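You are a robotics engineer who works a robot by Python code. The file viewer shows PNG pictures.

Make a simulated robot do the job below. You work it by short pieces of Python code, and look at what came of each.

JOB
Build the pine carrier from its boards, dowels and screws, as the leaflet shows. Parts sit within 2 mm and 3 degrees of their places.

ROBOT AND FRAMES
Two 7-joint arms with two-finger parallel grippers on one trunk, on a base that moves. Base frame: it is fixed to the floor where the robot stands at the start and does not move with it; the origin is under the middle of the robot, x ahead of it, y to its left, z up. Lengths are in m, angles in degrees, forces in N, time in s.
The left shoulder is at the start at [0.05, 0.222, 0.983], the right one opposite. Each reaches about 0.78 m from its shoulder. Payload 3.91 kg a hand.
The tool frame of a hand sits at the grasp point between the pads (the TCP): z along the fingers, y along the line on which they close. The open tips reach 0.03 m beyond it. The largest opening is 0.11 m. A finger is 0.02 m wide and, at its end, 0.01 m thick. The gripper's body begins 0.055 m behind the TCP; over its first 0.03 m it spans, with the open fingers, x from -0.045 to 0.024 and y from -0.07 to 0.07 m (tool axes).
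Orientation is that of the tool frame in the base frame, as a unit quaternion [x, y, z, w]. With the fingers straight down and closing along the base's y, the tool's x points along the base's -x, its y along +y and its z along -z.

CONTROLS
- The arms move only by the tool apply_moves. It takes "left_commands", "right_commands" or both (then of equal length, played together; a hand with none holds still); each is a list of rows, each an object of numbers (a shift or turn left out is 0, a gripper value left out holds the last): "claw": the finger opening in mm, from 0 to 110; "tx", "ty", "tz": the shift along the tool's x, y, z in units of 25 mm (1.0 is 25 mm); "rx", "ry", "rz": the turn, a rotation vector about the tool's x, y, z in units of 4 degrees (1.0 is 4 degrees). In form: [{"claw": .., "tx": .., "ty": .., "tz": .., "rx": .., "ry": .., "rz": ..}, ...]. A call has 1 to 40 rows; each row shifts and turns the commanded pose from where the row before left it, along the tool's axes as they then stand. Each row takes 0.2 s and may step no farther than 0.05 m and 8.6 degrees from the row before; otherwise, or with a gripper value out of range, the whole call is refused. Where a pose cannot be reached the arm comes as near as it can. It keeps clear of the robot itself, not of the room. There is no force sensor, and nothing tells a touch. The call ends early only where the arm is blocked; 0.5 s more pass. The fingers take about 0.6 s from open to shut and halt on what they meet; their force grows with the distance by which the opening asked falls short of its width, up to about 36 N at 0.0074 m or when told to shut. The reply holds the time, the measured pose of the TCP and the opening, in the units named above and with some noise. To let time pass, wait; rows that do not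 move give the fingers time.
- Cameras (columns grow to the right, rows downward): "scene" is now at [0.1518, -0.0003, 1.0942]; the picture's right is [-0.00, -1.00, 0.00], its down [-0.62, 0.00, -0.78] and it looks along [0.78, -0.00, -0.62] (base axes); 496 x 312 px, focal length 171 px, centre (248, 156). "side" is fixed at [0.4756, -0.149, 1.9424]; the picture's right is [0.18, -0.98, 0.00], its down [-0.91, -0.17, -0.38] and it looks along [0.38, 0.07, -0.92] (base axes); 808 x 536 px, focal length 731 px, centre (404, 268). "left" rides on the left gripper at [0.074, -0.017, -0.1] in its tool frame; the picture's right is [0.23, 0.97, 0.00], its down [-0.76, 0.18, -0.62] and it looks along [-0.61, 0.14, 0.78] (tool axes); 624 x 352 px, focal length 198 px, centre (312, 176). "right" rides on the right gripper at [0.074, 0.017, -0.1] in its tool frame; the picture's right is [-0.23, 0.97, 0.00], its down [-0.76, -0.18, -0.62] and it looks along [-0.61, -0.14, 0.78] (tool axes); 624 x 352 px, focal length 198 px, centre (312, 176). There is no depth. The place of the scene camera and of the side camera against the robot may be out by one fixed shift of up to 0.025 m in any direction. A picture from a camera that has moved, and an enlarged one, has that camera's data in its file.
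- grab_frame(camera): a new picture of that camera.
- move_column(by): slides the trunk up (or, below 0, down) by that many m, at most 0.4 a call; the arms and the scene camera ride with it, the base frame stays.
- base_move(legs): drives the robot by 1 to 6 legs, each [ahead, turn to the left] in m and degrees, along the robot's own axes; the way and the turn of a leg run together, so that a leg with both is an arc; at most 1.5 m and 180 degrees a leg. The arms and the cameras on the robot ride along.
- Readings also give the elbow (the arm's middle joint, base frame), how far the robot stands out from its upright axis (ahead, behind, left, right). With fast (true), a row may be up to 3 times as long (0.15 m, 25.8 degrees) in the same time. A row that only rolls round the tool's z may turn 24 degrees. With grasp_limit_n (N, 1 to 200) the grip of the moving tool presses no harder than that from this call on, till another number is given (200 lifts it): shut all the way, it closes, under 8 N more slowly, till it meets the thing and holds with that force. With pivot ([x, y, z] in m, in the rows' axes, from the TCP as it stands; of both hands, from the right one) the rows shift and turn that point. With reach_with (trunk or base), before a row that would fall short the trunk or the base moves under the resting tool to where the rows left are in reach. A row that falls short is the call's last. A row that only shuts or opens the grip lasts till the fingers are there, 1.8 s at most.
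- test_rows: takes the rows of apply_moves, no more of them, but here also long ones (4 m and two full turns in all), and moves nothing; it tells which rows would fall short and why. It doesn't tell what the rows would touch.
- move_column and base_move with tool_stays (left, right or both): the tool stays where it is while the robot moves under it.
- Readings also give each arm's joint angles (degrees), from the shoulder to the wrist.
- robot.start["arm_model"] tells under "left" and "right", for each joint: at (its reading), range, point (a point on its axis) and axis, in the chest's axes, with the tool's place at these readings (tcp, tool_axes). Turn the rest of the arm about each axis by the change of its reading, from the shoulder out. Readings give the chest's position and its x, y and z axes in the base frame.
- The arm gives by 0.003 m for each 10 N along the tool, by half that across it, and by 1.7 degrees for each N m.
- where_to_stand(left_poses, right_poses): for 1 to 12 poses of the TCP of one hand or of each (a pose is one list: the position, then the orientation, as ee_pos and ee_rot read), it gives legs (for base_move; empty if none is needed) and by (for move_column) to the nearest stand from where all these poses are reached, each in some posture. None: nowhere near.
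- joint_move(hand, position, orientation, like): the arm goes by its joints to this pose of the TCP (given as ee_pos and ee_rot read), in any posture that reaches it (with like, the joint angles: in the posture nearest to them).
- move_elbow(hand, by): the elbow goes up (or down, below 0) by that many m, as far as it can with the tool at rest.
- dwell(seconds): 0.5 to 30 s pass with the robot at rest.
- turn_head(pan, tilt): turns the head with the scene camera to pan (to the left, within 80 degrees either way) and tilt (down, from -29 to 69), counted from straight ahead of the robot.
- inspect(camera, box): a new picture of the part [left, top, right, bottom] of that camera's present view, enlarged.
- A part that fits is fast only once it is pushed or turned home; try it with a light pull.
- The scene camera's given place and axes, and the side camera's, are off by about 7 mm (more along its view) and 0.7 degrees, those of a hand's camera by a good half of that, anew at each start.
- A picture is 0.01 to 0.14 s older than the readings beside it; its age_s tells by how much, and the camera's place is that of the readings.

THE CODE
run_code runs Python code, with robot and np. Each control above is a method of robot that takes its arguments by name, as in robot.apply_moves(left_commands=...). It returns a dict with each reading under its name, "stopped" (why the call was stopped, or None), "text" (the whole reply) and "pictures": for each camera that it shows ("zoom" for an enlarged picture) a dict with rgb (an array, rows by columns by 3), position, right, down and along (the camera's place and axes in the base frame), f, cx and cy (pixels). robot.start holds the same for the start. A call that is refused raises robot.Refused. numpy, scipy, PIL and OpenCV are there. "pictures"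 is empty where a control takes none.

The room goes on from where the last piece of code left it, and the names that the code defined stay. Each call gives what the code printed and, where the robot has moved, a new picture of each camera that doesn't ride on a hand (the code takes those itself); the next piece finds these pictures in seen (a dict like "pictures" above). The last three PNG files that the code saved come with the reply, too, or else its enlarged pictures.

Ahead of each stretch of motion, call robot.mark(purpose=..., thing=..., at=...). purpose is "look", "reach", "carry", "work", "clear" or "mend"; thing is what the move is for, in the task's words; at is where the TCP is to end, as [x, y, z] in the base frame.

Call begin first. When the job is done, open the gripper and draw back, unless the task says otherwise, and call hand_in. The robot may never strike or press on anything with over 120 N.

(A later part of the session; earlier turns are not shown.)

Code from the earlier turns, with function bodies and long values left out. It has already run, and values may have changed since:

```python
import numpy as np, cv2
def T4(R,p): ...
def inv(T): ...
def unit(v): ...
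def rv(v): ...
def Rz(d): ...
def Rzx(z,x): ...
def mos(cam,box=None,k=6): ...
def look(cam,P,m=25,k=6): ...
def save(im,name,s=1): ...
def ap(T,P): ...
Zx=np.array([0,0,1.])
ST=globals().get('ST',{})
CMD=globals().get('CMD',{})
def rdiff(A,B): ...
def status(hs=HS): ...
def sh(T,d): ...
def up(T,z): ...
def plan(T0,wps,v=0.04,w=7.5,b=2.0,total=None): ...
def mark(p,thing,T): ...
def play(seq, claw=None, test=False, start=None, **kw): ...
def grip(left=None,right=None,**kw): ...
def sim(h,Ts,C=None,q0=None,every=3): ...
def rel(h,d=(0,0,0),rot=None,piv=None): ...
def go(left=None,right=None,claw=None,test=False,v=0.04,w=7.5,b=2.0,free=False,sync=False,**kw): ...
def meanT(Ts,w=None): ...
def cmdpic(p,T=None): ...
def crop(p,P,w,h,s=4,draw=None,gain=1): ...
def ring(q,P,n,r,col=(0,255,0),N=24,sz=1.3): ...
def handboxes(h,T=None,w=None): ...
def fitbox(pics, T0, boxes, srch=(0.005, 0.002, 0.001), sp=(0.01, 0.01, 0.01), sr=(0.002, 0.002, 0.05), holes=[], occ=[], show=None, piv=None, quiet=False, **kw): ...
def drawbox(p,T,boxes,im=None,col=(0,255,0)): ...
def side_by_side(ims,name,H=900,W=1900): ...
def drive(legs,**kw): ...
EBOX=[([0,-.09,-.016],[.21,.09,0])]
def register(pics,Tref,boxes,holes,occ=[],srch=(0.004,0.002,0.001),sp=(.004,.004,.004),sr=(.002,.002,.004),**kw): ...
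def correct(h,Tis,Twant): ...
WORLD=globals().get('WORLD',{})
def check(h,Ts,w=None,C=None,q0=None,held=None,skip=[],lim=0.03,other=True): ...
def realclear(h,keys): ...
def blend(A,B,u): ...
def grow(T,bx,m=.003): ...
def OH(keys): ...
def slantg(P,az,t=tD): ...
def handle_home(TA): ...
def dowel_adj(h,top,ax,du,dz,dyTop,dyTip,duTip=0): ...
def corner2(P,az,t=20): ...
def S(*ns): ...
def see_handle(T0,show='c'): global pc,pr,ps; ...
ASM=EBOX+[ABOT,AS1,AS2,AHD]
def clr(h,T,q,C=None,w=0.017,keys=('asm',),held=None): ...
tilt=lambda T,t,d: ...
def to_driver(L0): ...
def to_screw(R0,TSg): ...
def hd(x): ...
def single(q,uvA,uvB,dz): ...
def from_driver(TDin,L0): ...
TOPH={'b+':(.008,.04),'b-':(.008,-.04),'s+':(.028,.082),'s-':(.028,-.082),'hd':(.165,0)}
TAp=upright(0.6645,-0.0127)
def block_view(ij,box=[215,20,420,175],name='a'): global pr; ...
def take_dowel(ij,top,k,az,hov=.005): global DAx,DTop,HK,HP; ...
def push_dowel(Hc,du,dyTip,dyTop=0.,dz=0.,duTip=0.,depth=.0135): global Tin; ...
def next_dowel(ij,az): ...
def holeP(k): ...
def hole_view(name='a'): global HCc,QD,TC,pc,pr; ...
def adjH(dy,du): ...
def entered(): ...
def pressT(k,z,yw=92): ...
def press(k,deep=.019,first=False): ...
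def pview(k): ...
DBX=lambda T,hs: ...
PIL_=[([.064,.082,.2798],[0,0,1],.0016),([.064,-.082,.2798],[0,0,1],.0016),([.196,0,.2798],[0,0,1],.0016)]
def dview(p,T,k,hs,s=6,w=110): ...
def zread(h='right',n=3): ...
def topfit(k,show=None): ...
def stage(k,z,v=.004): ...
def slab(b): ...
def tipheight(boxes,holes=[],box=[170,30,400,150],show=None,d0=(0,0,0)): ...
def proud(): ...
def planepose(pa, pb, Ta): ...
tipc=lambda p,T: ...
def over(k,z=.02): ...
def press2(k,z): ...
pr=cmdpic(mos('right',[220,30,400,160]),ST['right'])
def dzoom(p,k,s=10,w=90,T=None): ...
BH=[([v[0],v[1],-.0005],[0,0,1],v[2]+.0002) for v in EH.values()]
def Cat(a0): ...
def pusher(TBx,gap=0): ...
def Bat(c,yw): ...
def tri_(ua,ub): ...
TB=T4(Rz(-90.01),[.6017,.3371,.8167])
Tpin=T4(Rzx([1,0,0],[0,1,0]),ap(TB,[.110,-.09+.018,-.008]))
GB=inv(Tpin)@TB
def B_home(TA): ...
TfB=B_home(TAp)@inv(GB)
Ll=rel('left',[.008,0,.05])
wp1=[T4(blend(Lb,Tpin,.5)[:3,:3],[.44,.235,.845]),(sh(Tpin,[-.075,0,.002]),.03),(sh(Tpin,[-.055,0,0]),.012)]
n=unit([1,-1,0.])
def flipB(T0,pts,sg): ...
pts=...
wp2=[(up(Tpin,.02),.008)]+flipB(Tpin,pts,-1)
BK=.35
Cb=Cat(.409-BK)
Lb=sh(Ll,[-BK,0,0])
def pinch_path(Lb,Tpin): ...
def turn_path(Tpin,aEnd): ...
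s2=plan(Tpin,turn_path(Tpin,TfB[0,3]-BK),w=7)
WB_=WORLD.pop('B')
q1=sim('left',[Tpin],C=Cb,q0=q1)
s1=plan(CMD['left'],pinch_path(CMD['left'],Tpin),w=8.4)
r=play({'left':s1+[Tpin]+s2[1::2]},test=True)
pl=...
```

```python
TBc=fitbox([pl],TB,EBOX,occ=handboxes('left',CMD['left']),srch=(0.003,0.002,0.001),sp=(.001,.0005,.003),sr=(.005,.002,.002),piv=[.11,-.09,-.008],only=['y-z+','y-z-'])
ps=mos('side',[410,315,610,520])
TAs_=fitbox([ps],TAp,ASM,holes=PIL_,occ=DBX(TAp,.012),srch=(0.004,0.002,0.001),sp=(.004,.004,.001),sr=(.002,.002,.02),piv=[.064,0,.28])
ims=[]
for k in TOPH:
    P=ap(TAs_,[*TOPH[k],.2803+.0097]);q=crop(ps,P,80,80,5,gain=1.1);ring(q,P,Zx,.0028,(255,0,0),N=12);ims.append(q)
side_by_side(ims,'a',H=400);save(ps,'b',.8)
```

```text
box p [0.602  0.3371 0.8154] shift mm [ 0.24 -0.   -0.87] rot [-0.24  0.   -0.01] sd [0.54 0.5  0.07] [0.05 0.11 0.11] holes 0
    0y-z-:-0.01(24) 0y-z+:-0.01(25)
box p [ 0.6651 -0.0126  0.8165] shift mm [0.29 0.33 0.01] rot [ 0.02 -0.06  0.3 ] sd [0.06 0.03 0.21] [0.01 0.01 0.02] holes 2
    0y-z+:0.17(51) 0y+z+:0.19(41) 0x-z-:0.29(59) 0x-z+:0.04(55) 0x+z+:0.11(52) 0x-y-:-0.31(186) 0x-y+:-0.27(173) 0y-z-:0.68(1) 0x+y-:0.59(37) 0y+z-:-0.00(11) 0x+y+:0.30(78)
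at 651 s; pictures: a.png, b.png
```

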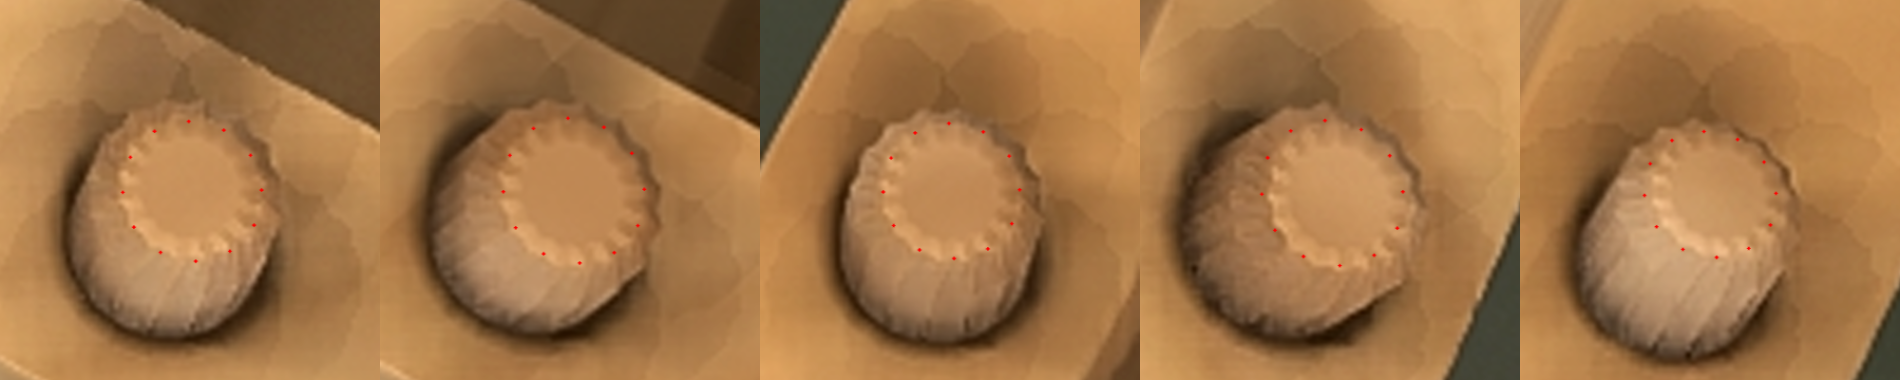

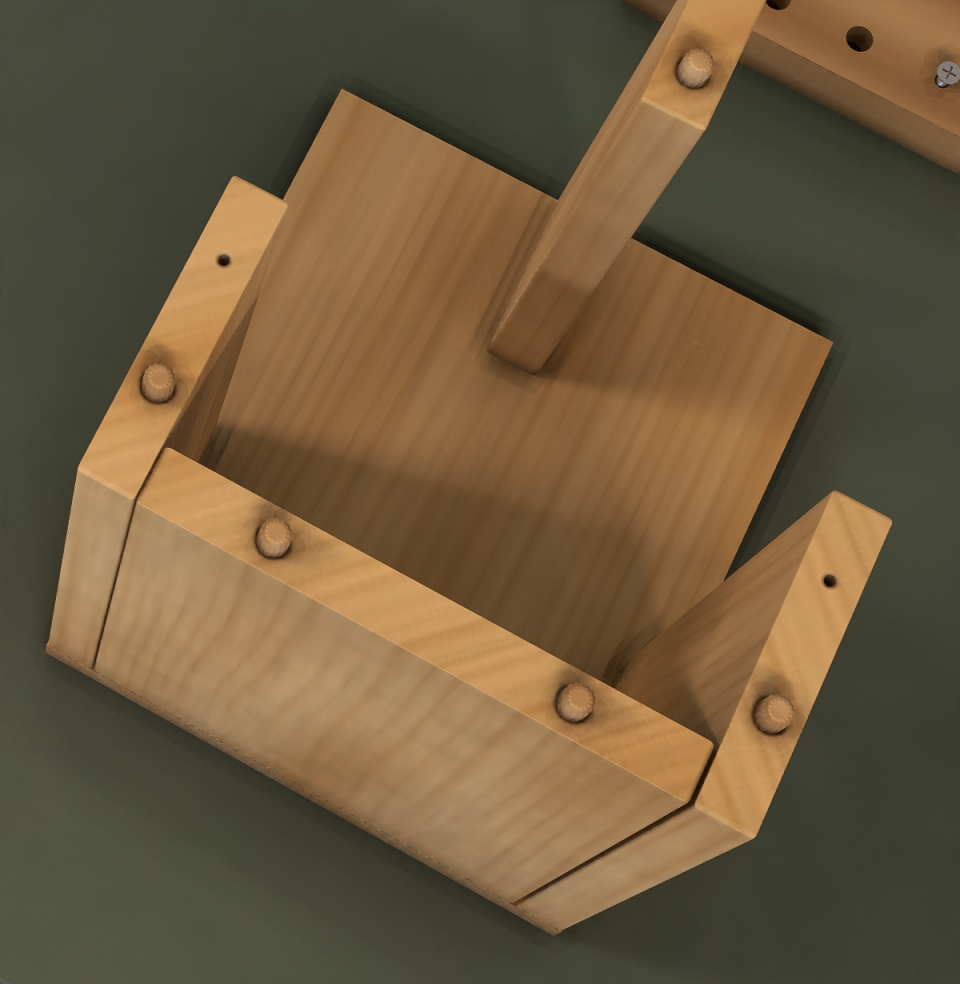

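```python
TAp=T4(Rz(.3),[.6651,-.0126,.8165]);WORLD['asm']=(TAp,ASM);WORLD['dowels']=(TAp,WORLD['dowels'][1])
Tpin2=sh(T4(rv([-.2,0,0])@Tpin[:3,:3],Tpin[:3,3]),[0,0,-.0006])
mark('reach','end B',Tpin2);go(left=[(sh(Tpin2,[-.012,0,0]),.014),(Tpin2,.006)],claw={'left':40},b=1.4);grip(left=0);status(['left'])
ps=look('side',ap(TB,np.array([[0,.09,0],[0,-.09,0],[.21,.09,0],[.21,-.09,0]])),m=12)
TBn=fitbox([ps],TB,EBOX,holes=BH,occ=handboxes('left'),srch=(0.003,0.002,0.001),sp=(.004,.004,.0005),sr=(.003,.003,.02),piv=[.105,0,0],show='a');print((inv(ST['left'])@TBn).round(4))
```

```text
left p=[0.5306 0.2262 0.8079] z=[ 1.     0.004 -0.002] x=[-0.004  1.     0.003] w=16.0 q=[  36   33 -103   76  -62  -76   46] | meas-cmd mm [ 0.92 -0.87 -0.23] deg [0.34 0.13 0.24] elb [0.264 0.401 1.021]
t 652.8 chest [0.06  0.039 1.237] yaw -0.5
box p [0.6019 0.3377 0.8188] shift mm [0.28 0.6  1.89] rot [ 0.12 -0.05  0.02] sd [0.03 0.05 0.26] [0.1  0.09 0.02] holes 8
    0y-z-:0.01(30) 0y-z+:0.14(30) 0y+z+:0.03(35) 0x-z+:-0.07(30) 0x+z-:0.09(30) 0x+z+:0.07(30) 0x-y-:0.06(2) 0x+y-:0.21(2) 0x+y+:-0.00(2)
[[-1.     -0.0039  0.0004  0.1112]
 [ 0.0004  0.003   1.      0.0108]
 [-0.0039  1.     -0.003   0.0718]
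 [ 0.      0.      0.      1.    ]]
at 653 s; pictures: scene, side, a.png
```

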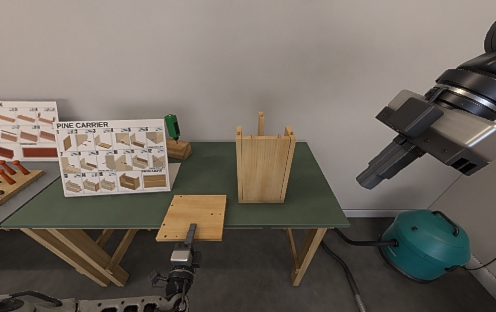

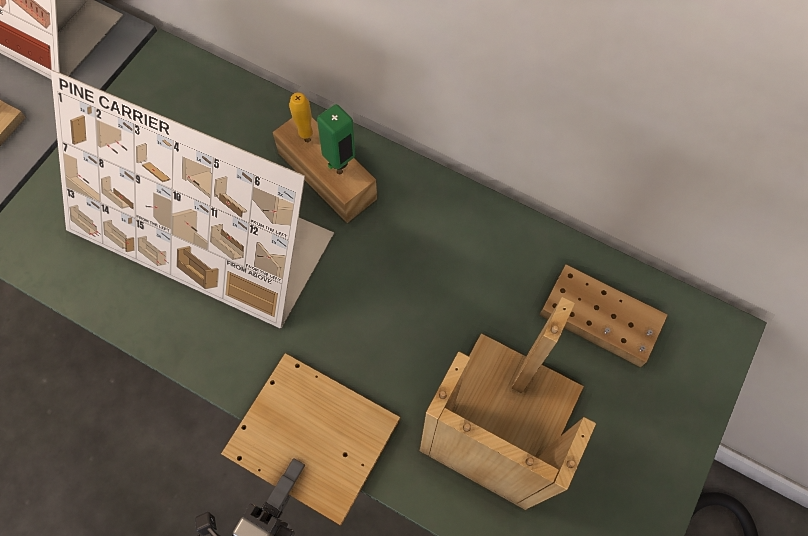

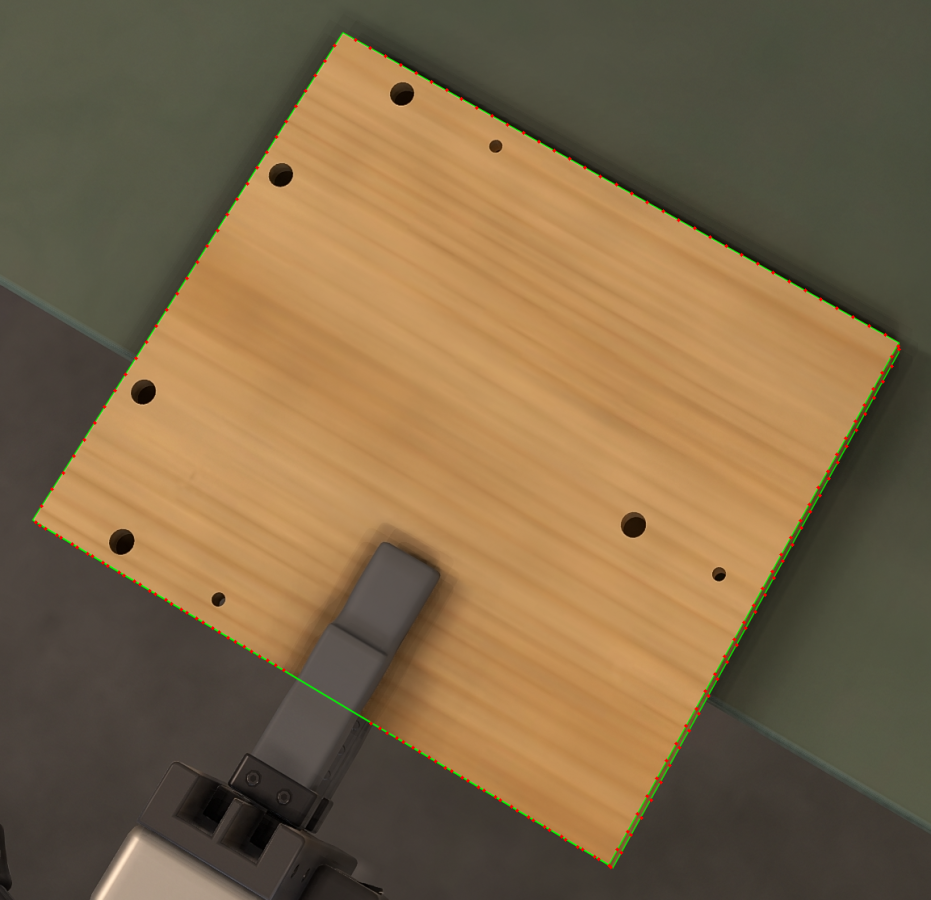

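```python
WORLD.pop('B',None);GB=T4(np.array([[-1.,0,0],[0,0,1],[0,1,0]]),[.1106,.008,.072]);TfB=B_home(TAp)@inv(GB)
T0=CMD['left'].copy();Rend=Rz(-.45)@TfB[:3,:3]
wp=turn_path(T0,TfB[0,3]-BK);wp[-1]=T4(Rend,[TfB[0,3]-BK,TfB[1,3]+.012,1.145])
s2=plan(T0,wp,w=6.8);check('left',s2[3:],w=.016,held=(GB,EBOX),lim=.07);r=play({'left':s2},test=True)
if 'short' not in r['text']:
    mark('carry','end B',up(TfB,.02));play({'left':s2});status()
    TBx=ST['left']@GB;pc=look('scene',ap(TBx,np.array([[0,.09,0],[0,-.09,0],[.21,.09,-.016],[.21,-.09,-.016]])),m=8)
    TBn=fitbox([pc],TBx,EBOX,holes=OH(['ss+','ss-','hs']),occ=handboxes('left')+handboxes('right'),srch=(0.006,0.002,0.001),sp=(.005,.005,.003),sr=(.02,.02,.03),piv=[.11,-.07,0],show='a');print((inv(ST['left'])@TBn).round(4))
```

```text
left 29 rows, end q [ 20.  30. -20. 120. 109. -60.  40.] limit margin 11 err 0.000 | fing-table 31@0, held-table 29@0, held-leaflet 57@0, held-asm 46@16, held-otherarm 41@28
32 rows: every row is in reach
left p=[0.4276 0.0713 1.1423] z=[-0.003 -1.    -0.005] x=[-1.     0.002  0.006] w=16.0 q=[ 49  55 -61 120 149 -33  11] | meas-cmd mm [ 2.27 -0.63 -2.66] deg [0.32 0.33 0.01] elb [0.263 0.491 1.124]
right p=[ 0.4156 -0.1492  1.1904] z=[-0.005  0.42  -0.908] x=[ 0.029 -0.907 -0.42 ] w=0.2 q=[ 92  63 -66 118 117 -91 -32] | meas-cmd mm [0.29 1.52 0.38] deg [-0.16 -0.42 -0.01] elb [ 0.258 -0.441  1.249]
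t 659.7 chest [0.06  0.039 1.237] yaw -0.5
box p [0.3156 0.0003 1.1347] shift mm [-1.25  0.76  0.98] rot [-0.03 -0.46  0.08] sd [0.09 0.04 0.14] [0.07 0.04 0.04] holes 3
    0y-z-:0.03(28) 0y+z-:0.03(35) 0x-z-:0.01(30) 0x-z+:0.00(30) 0x+z-:0.00(30) 0x-y-:-0.00(2) 0x-y+:-0.02(2)
[[-1.     -0.0015 -0.0081  0.1118]
 [-0.0081 -0.0004  1.      0.0079]
 [-0.0015  1.      0.0004  0.0714]
 [ 0.      0.      0.      1.    ]]
at 660 s; pictures: scene, side, a.png
```

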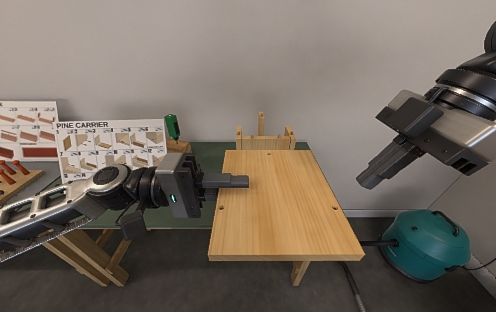

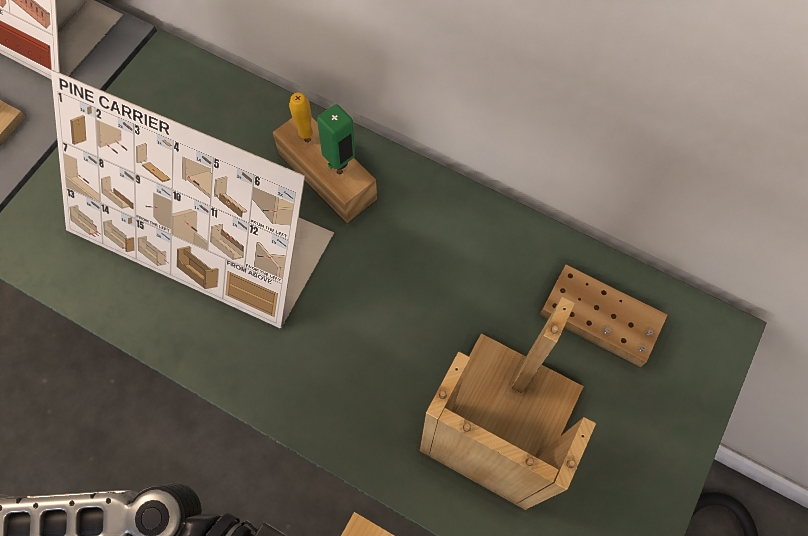

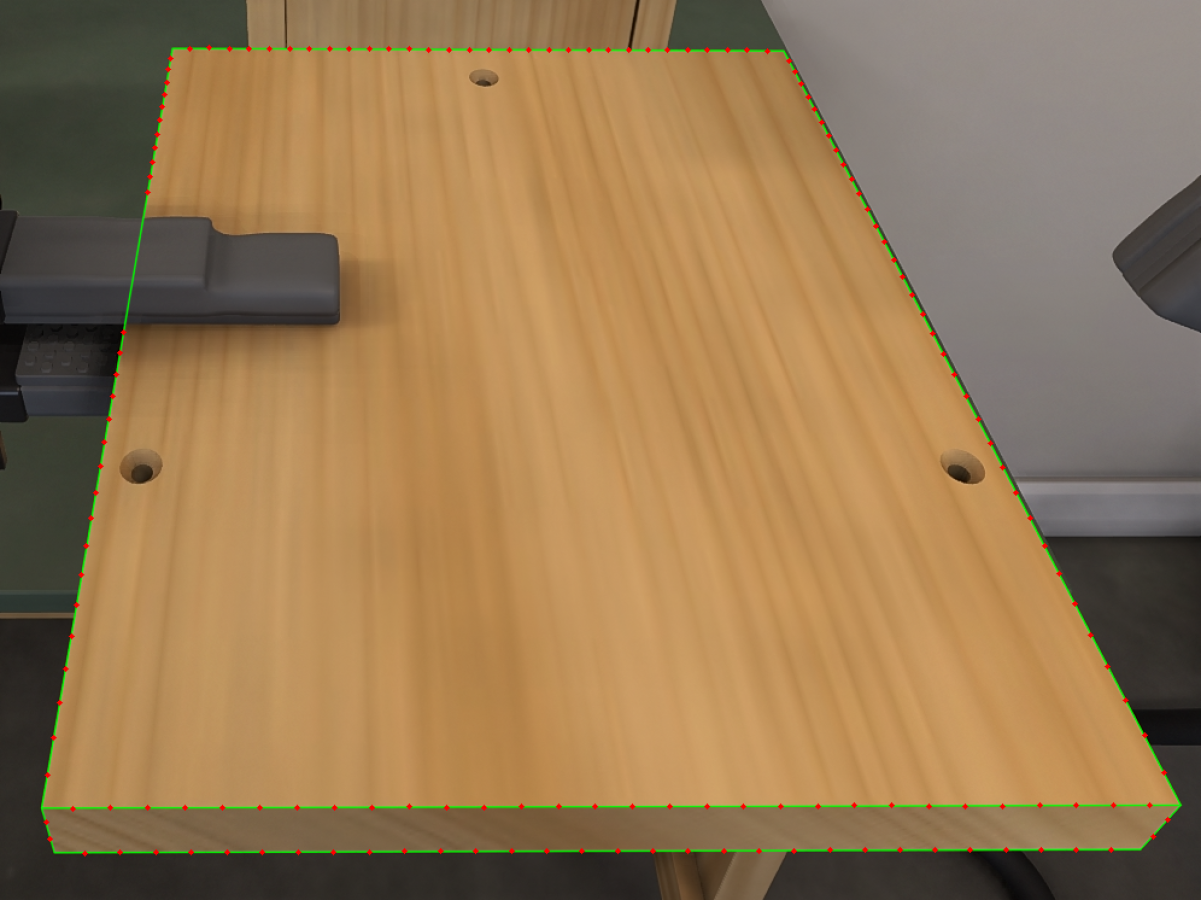

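```python
mark('carry','end B',up(TfB,.02))
go(left=[(rel('left',[0,0,.014]),.008)],b=1.2)
drive([[BK,.4]]);status()
```

```text
left p=[0.7814 0.0663 1.1569] z=[-0.005 -1.    -0.003] x=[-1.     0.005  0.004] w=16.0 q=[ 48  55 -56 121 144 -33  17] | meas-cmd mm [ 1.68 -0.18 -2.12] deg [0.18 0.21 0.06] elb [0.616 0.488 1.117]
right p=[ 0.7688 -0.1533  1.1899] z=[-0.004  0.419 -0.908] x=[ 0.025 -0.908 -0.419] w=0.2 q=[ 92  63 -66 118 117 -91 -31] | meas-cmd mm [-0.12  2.92 -0.08] deg [-0.23 -0.39 -0.01] elb [ 0.61  -0.448  1.248]
t 663.4 chest [0.415 0.036 1.236] yaw -0.7
at 663 s; pictures: scene, side
```

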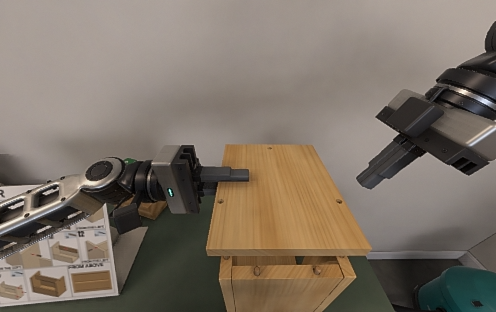

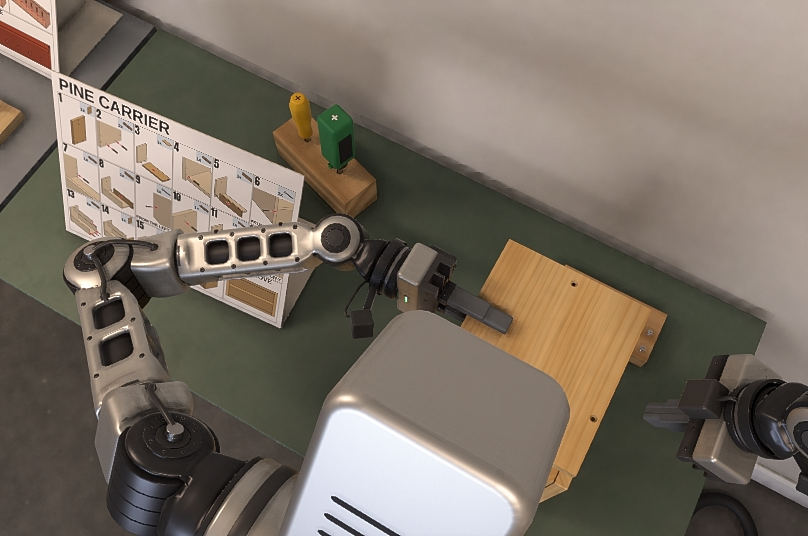

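```python
def see_B(T0,show='c',reg=True):
    global pr,pc,pl
    pr=mos('right',[130,0,480,200]);pc=mos('scene',[200,135,380,312]);pl=mos('left',[200,20,480,200])
    occH=handboxes('left')+handboxes('right')+DBX(TAp,.011)
    register([pr,pl],TAp,ASM,[],occ=occH+grow(T0,EBOX,.002),sp=(.003,.003,.002),sr=(.004,.004,.004),show='b')
    register([pc],TAp,ASM,[],occ=occH+grow(T0,EBOX,.002),sp=(.003,.003,.001),sr=(.002,.002,.004),show='a')
    out=[]
    for ps_ in([pc],[pr],[pr,pc,pl]):
        T=fitbox(ps_,T0,EBOX,holes=OH(['ss+','ss-','hs']),occ=occH+grow(TAp,ASM,.001),srch=(0.005,0.002,0.001),sp=(.005,.005,.003),sr=(.01,.01,.02),piv=[.06,0,0],show=show if len(ps_)==3 else None,quiet=len(ps_)<3)
        H_=B_home(TAp);print([p.cam for p in ps_],{k:((ap(T,[v[0],-v[1],0])-ap(H_,[v[0],-v[1],0]))*1e3).round(1).tolist() for k,v in TOPH.items() if k in('s+','s-','hd')},rdiff(T,H_).round(2))
    return T
TBi=see_B(ST['left']@GB)
```

```text
box p [ 0.6639 -0.0144  0.8163] shift mm [-1.18 -1.83 -0.22] rot [-0.06  0.12  0.  ] sd [0.06 0.12 0.14] [0.03 0.02 0.03] holes 0
    0y-z-:-0.21(14) 0y-z+:0.07(28) 0y+z+:0.04(26) 0x+z+:0.01(29) 0x+y-:-0.23(125) 0x-z+:0.12(11) 0x+y+:0.28(94) 0x+z-:0.17(2) 0x-y-:0.12(73) 0x-z-:0.97(2) 0x-y+:0.11(39)
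box p [ 0.6642 -0.0099  0.8158] shift mm [-0.91  2.72 -0.67] rot [0.07 0.02 0.32] sd [0.4  0.59 0.35] [0.15 0.1  0.04] holes 0
    0x+y-:-0.14(6) 0y-z+:-0.56(4) 0y+z+:0.03(4) 0x+z+:-0.11(2) 0x+y+:0.39(22) 0x-z+:-0.41(1) 0x-y-:-0.01(25) 0x-y+:0.03(22)
box p [ 0.6645 -0.0124  0.8142] shift mm [-0.57  0.17 -2.32] rot [-0.06 -0.04  0.  ] sd [0.2  0.17 0.27] [0.04 0.05 0.06] holes 0
    0y-z+:0.33(14) 0y+z+:0.17(10) 0x-z+:-0.11(28) 0x+z+:-0.32(19) 0x-y-:-0.06(79) 0x-y+:-0.08(77) 0x+y-:0.81(8) 0x+y+:0.35(7)
['scene'] {'s+': [5.1, 7.4, 55.4], 's-': [3.5, 7.4, 54.5], 'hd': [4.3, 6.0, 54.3]} [ 0.31  0.29 -0.55]
['right'] {'s+': [5.6, 7.3, 53.8], 's-': [4.0, 7.3, 53.3], 'hd': [4.8, 5.9, 53.0]} [ 0.18  0.24 -0.58]
box p [ 0.6705 -0.0043  1.1496] shift mm [0.13 0.45 0.92] rot [-0.23 -0.34 -0.3 ] sd [0.04 0.05 0.03] [0.02 0.03 0.03] holes 4
    0y+z-:0.14(24) 0y+z+:0.11(24) 0x-z-:0.58(7) 0x+z-:-0.75(3) 0x-y+:0.45(2) 0x+y+:-0.37(2) 1y-z-:0.31(27) 1y+z-:0.39(26) 1x-z-:-0.13(30) 1x-z+:0.08(30) 1x+z-:0.15(30) 1x-y-:0.09(2) 1x-y+:1.04(2) 2y-z-:0.25(10) 2y-z+:0.05(10) 2y+z-:-0.93(7)
['right', 'scene', 'left'] {'s+': [6.7, 7.8, 52.8], 's-': [4.1, 7.8, 53.0], 'hd': [5.4, 5.7, 53.2]} [-0.05 -0.13 -0.9 ]
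at 663 s; pictures: b.png, a.png, c.png
```

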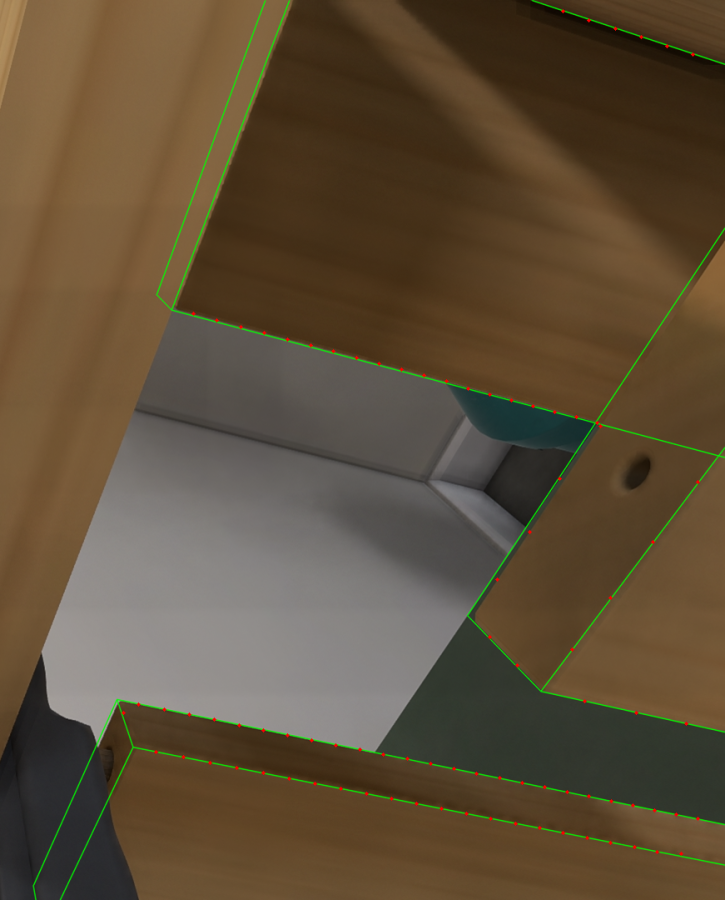

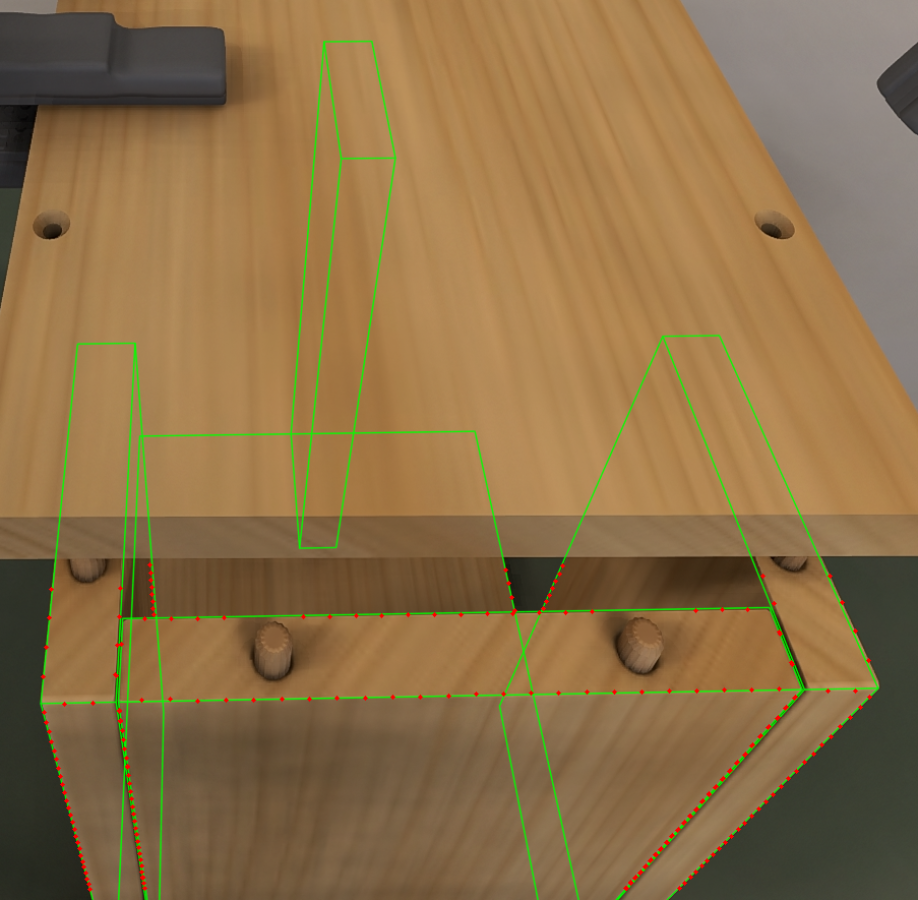

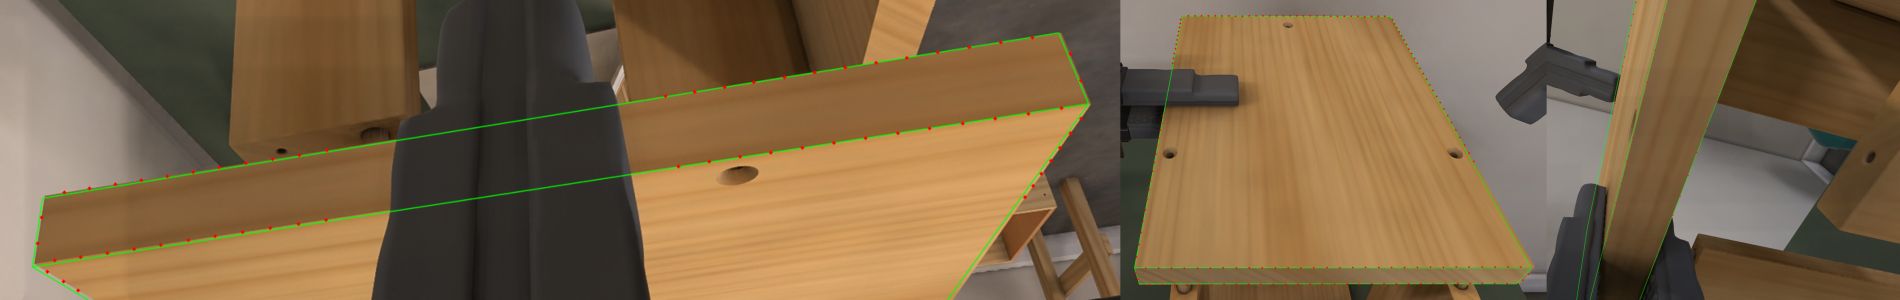

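```python
def fitsB(T0,show='c'):
    occH=handboxes('left')+handboxes('right')+DBX(TAp,.011);out=[];H_=B_home(TAp)
    for p in(pc,pr):
        T=fitbox([p],T0,EBOX,holes=OH(['ss+','ss-','hs']),occ=occH+grow(TAp,ASM,.001),srch=(0.004,0.002,0.001),sp=(.005,.005,.003),sr=(.01,.01,.02),piv=[.06,0,0],show=show if p is pr else None,quiet=True);out.append(T)
        print(p.cam,{k:((ap(T,[v[0],-v[1],0])-ap(H_,[v[0],-v[1],0]))*1e3).round(1).tolist() for k,v in TOPH.items() if k in('s+','s-','hd')},rdiff(T,H_).round(2))
    return out
def see_B(T0,show='c'):
    global pr,pc
    pr=mos('right',[130,0,480,200]);pc=mos('scene',[205,150,372,312]);occH=handboxes('left')+handboxes('right')+DBX(TAp,.011)
    register([pr],TAp,ASM,[],occ=occH+grow(T0,EBOX,.002),sp=(.003,.003,.002),sr=(.004,.004,.004),show='b')
    register([pc],TAp,ASM,[],occ=occH+grow(T0,EBOX,.002),sp=(.003,.003,.001),sr=(.002,.002,.004))
    return fitsB(T0,show)
TBi=meanT(fitsB(TBi,None),[.4,.6]);HL=correct('left',TBi,B_home(TAp))
mark('carry','end B',up(HL,.013));go(left=[(up(HL,.026),.012),(up(HL,.0135),.005)],b=1.5);status(['left']);realclear('left',['leaflet'])
TBs=see_B(up(B_home(TAp),.0135))
pl=mos('left',[255,0,400,150]);save(pl,'a',1.1)
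```

```text
scene {'s+': [5.1, 7.4, 55.4], 's-': [3.5, 7.4, 54.5], 'hd': [4.3, 6.0, 54.3]} [ 0.3   0.29 -0.56]
right {'s+': [5.6, 7.3, 53.7], 's-': [4.0, 7.3, 53.3], 'hd': [4.8, 5.9, 53.0]} [ 0.15  0.24 -0.58]
left p=[0.7755 0.0608 1.1157] z=[ 0.003 -1.    -0.001] x=[-1.    -0.003  0.003] w=16.0 q=[ 41  53 -56 120 143 -33  11] | meas-cmd mm [ 1.13  0.83 -2.76] deg [ 0.25  0.42 -0.03] elb [0.605 0.482 1.094]
t 665.9 chest [0.415 0.036 1.236] yaw -0.7
swivel 110 {'leaflet': 129}
box p [ 0.6636 -0.0143  0.8166] shift mm [-1.5  -1.75  0.09] rot [-0.09  0.16 -0.05] sd [0.06 0.13 0.17] [0.03 0.02 0.03] holes 0
    0y-z-:-0.27(14) 0y-z+:0.11(24) 0y+z+:0.07(15) 0x+z+:-0.01(16) 0x+y-:-0.14(104) 0x+z-:0.57(2) 0x+y+:0.28(68) 0x-z+:-0.29(2) 0x-y-:0.05(69) 0x-z-:0.26(2) 0x-y+:0.07(33)
box p [ 0.6644 -0.012   0.8171] shift mm [-0.65  0.63  0.56] rot [ 0.01 -0.01 -0.3 ] sd [0.22 0.21 0.99] [0.05 0.05 0.13] holes 0
    0x-z+:-3.53(10) 0x-y-:0.01(83) 0x-y+:0.04(82)
scene {'s+': [-1.2, 1.1, 11.4], 's-': [-0.5, 1.1, 11.2], 'hd': [-0.9, 1.6, 10.8]} [0.08 0.2  0.23]
right {'s+': [-0.1, 0.8, 12.4], 's-': [-0.3, 0.8, 12.3], 'hd': [-0.2, 0.6, 12.0]} [ 0.07  0.14 -0.06]
at 666 s; pictures: scene, side, b.png, c.png, a.png
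```

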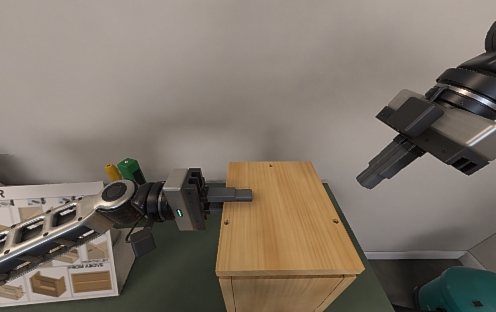

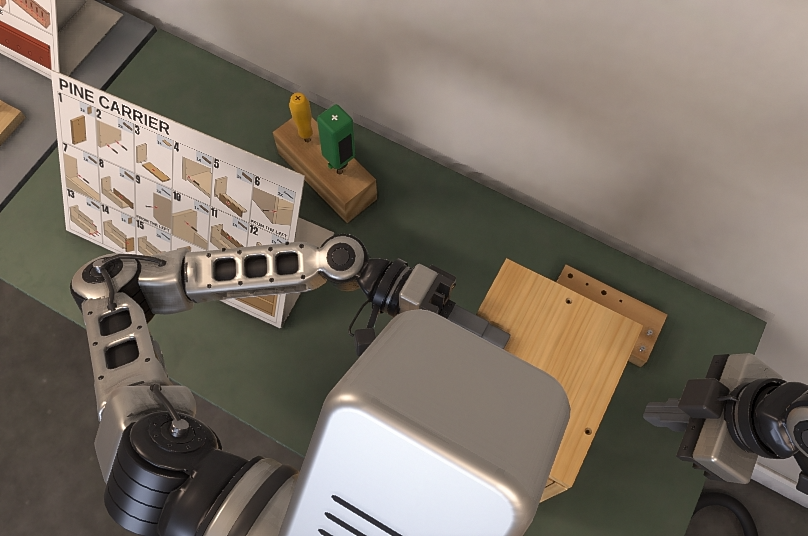

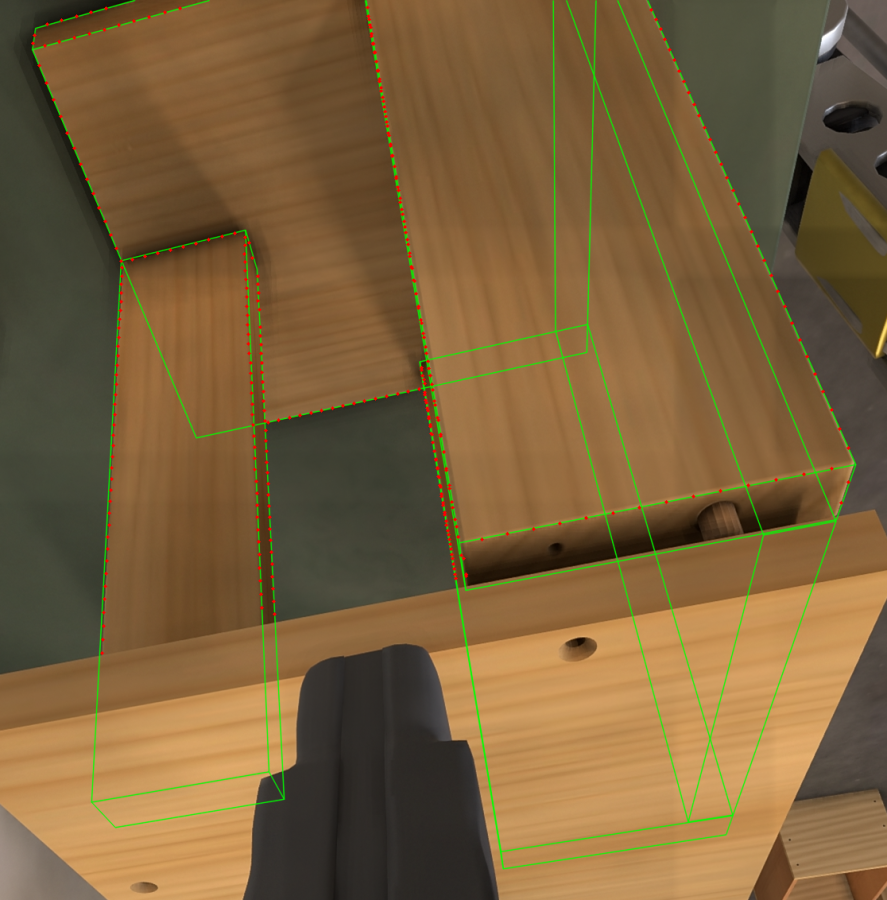

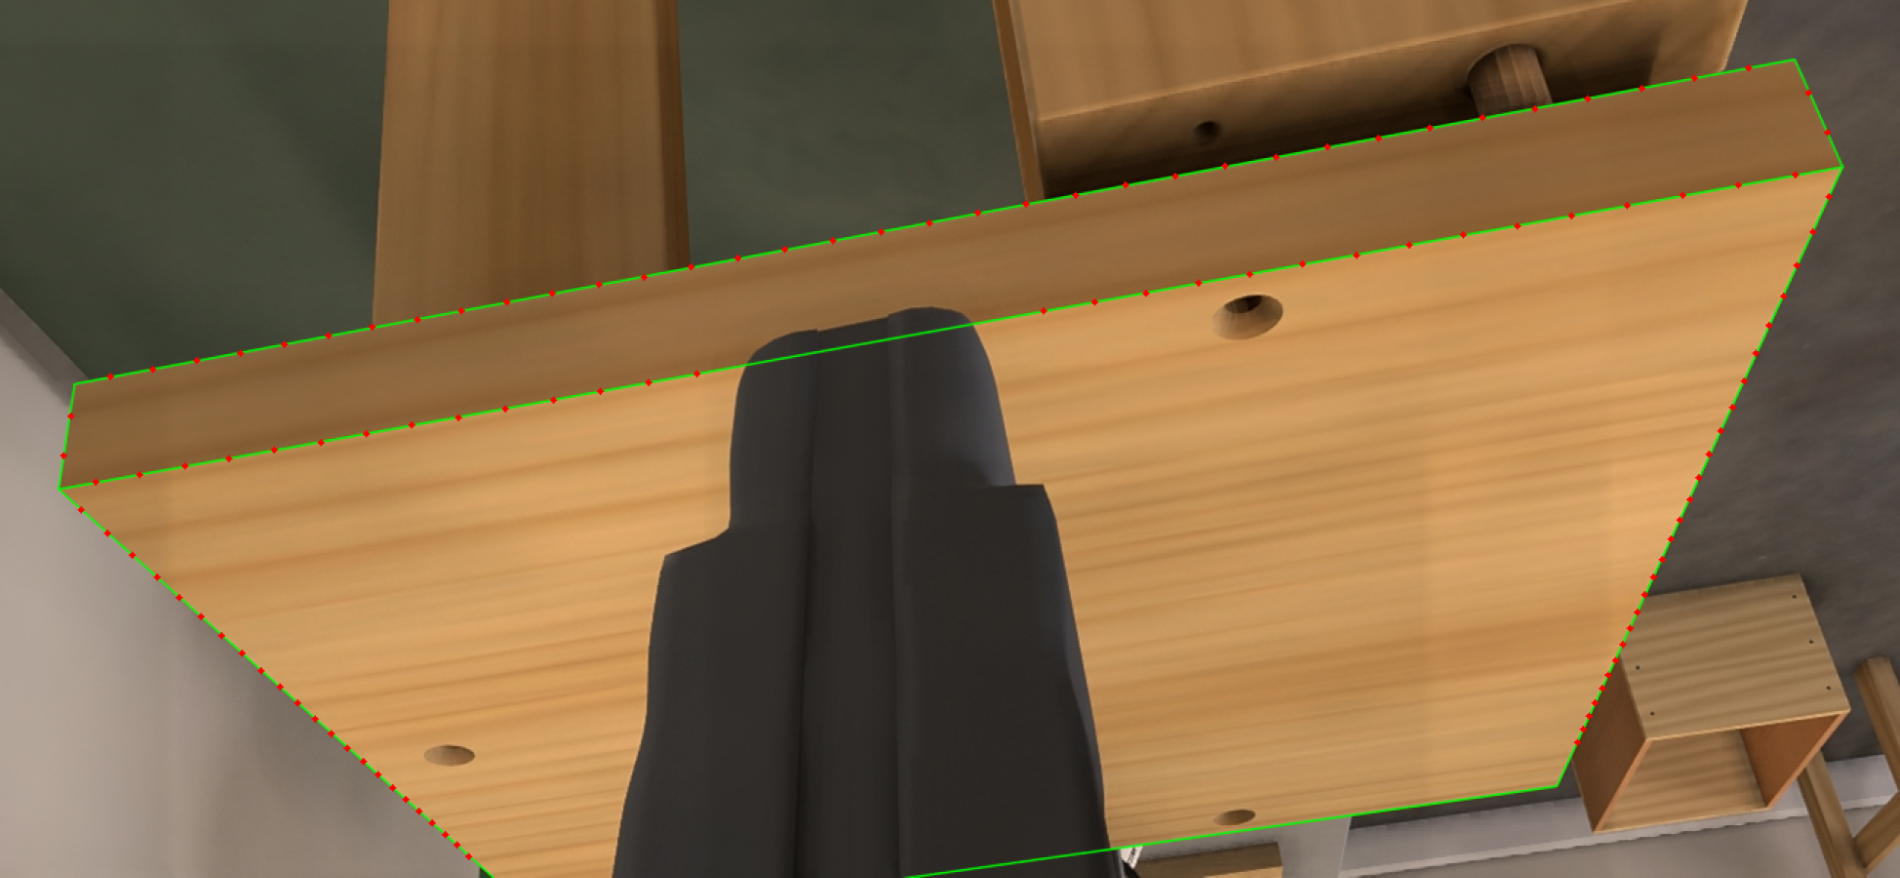

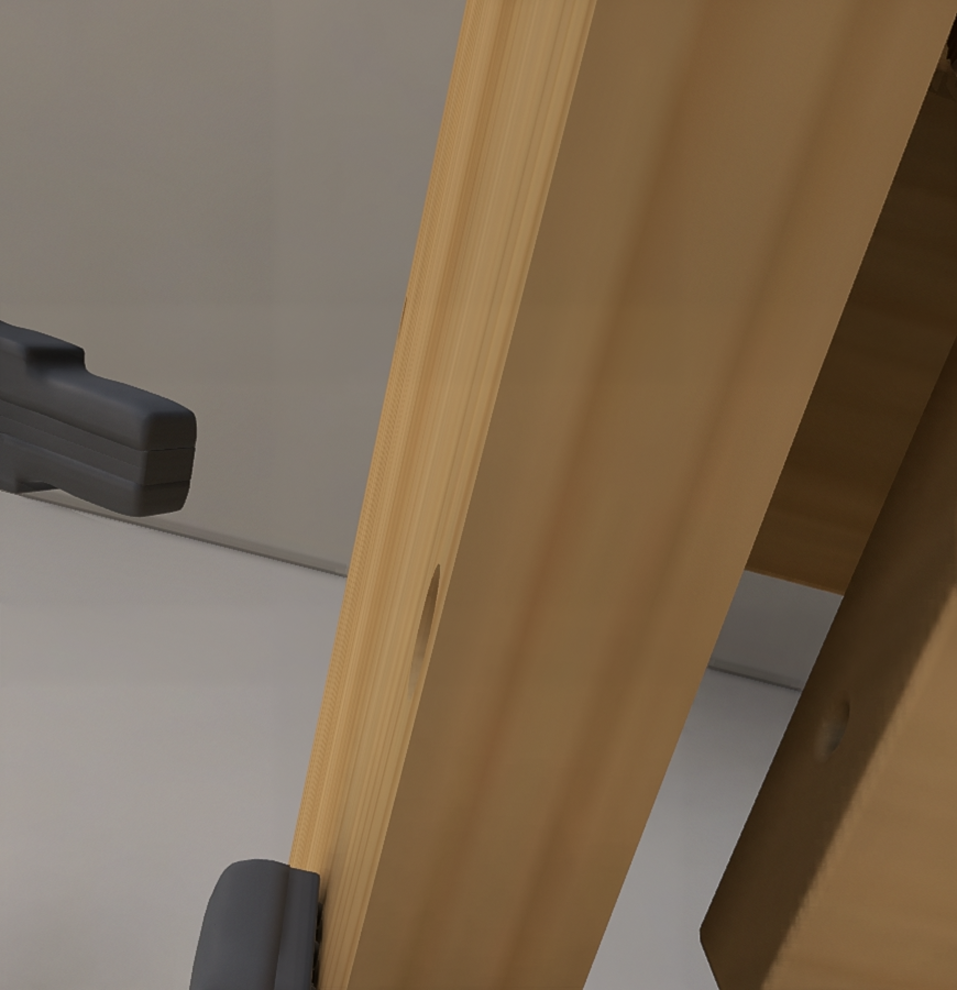

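```python
HL=sh(HL,[.0003,-.0008,.0012])
mark('carry','end B',up(HL,.005));go(left=[(up(HL,.0112),.0012),(up(HL,.0085),.001),(up(HL,.0045),.0015)],b=1.2);status(['left'])
def see_B(T0,show='c'):
    global pr,pc
    pr=mos('right',[130,0,480,200]);pc=mos('scene',[205,150,372,312]);occH=handboxes('left')+handboxes('right')+DBX(TAp,.011)
    register([pr],TAp,ASM,[],occ=occH+grow(T0,EBOX,.002),sp=(.003,.003,.002),sr=(.004,.004,.004),quiet=True)
    register([pc],TAp,ASM,[],occ=occH+grow(T0,EBOX,.002),sp=(.003,.003,.001),sr=(.002,.002,.001),quiet=True,skip=['z+'])
    return fitsB(T0,show)
TBs=see_B(up(B_home(TAp),.007))
```

```text
left p=[0.7759 0.0605 1.1104] z=[ 0.001 -1.     0.005] x=[-1.    -0.001  0.004] w=16.0 q=[ 40  52 -56 119 143 -33  10] | meas-cmd mm [ 1.2   1.3  -0.27] deg [-0.05  0.46 -0.18] elb [0.603 0.479 1.094]
t 667.7 chest [0.415 0.036 1.236] yaw -0.7
scene {'s+': [-0.7, 0.3, 6.8], 's-': [-1.0, 0.3, 7.3], 'hd': [-0.9, 0.0, 6.4]} [-0.18  0.25 -0.11]
right {'s+': [-0.2, -0.1, 7.2], 's-': [-0.5, -0.1, 7.8], 'hd': [-0.3, -0.3, 7.0]} [-0.21  0.19 -0.09]
at 668 s; pictures: scene, side, c.png
```

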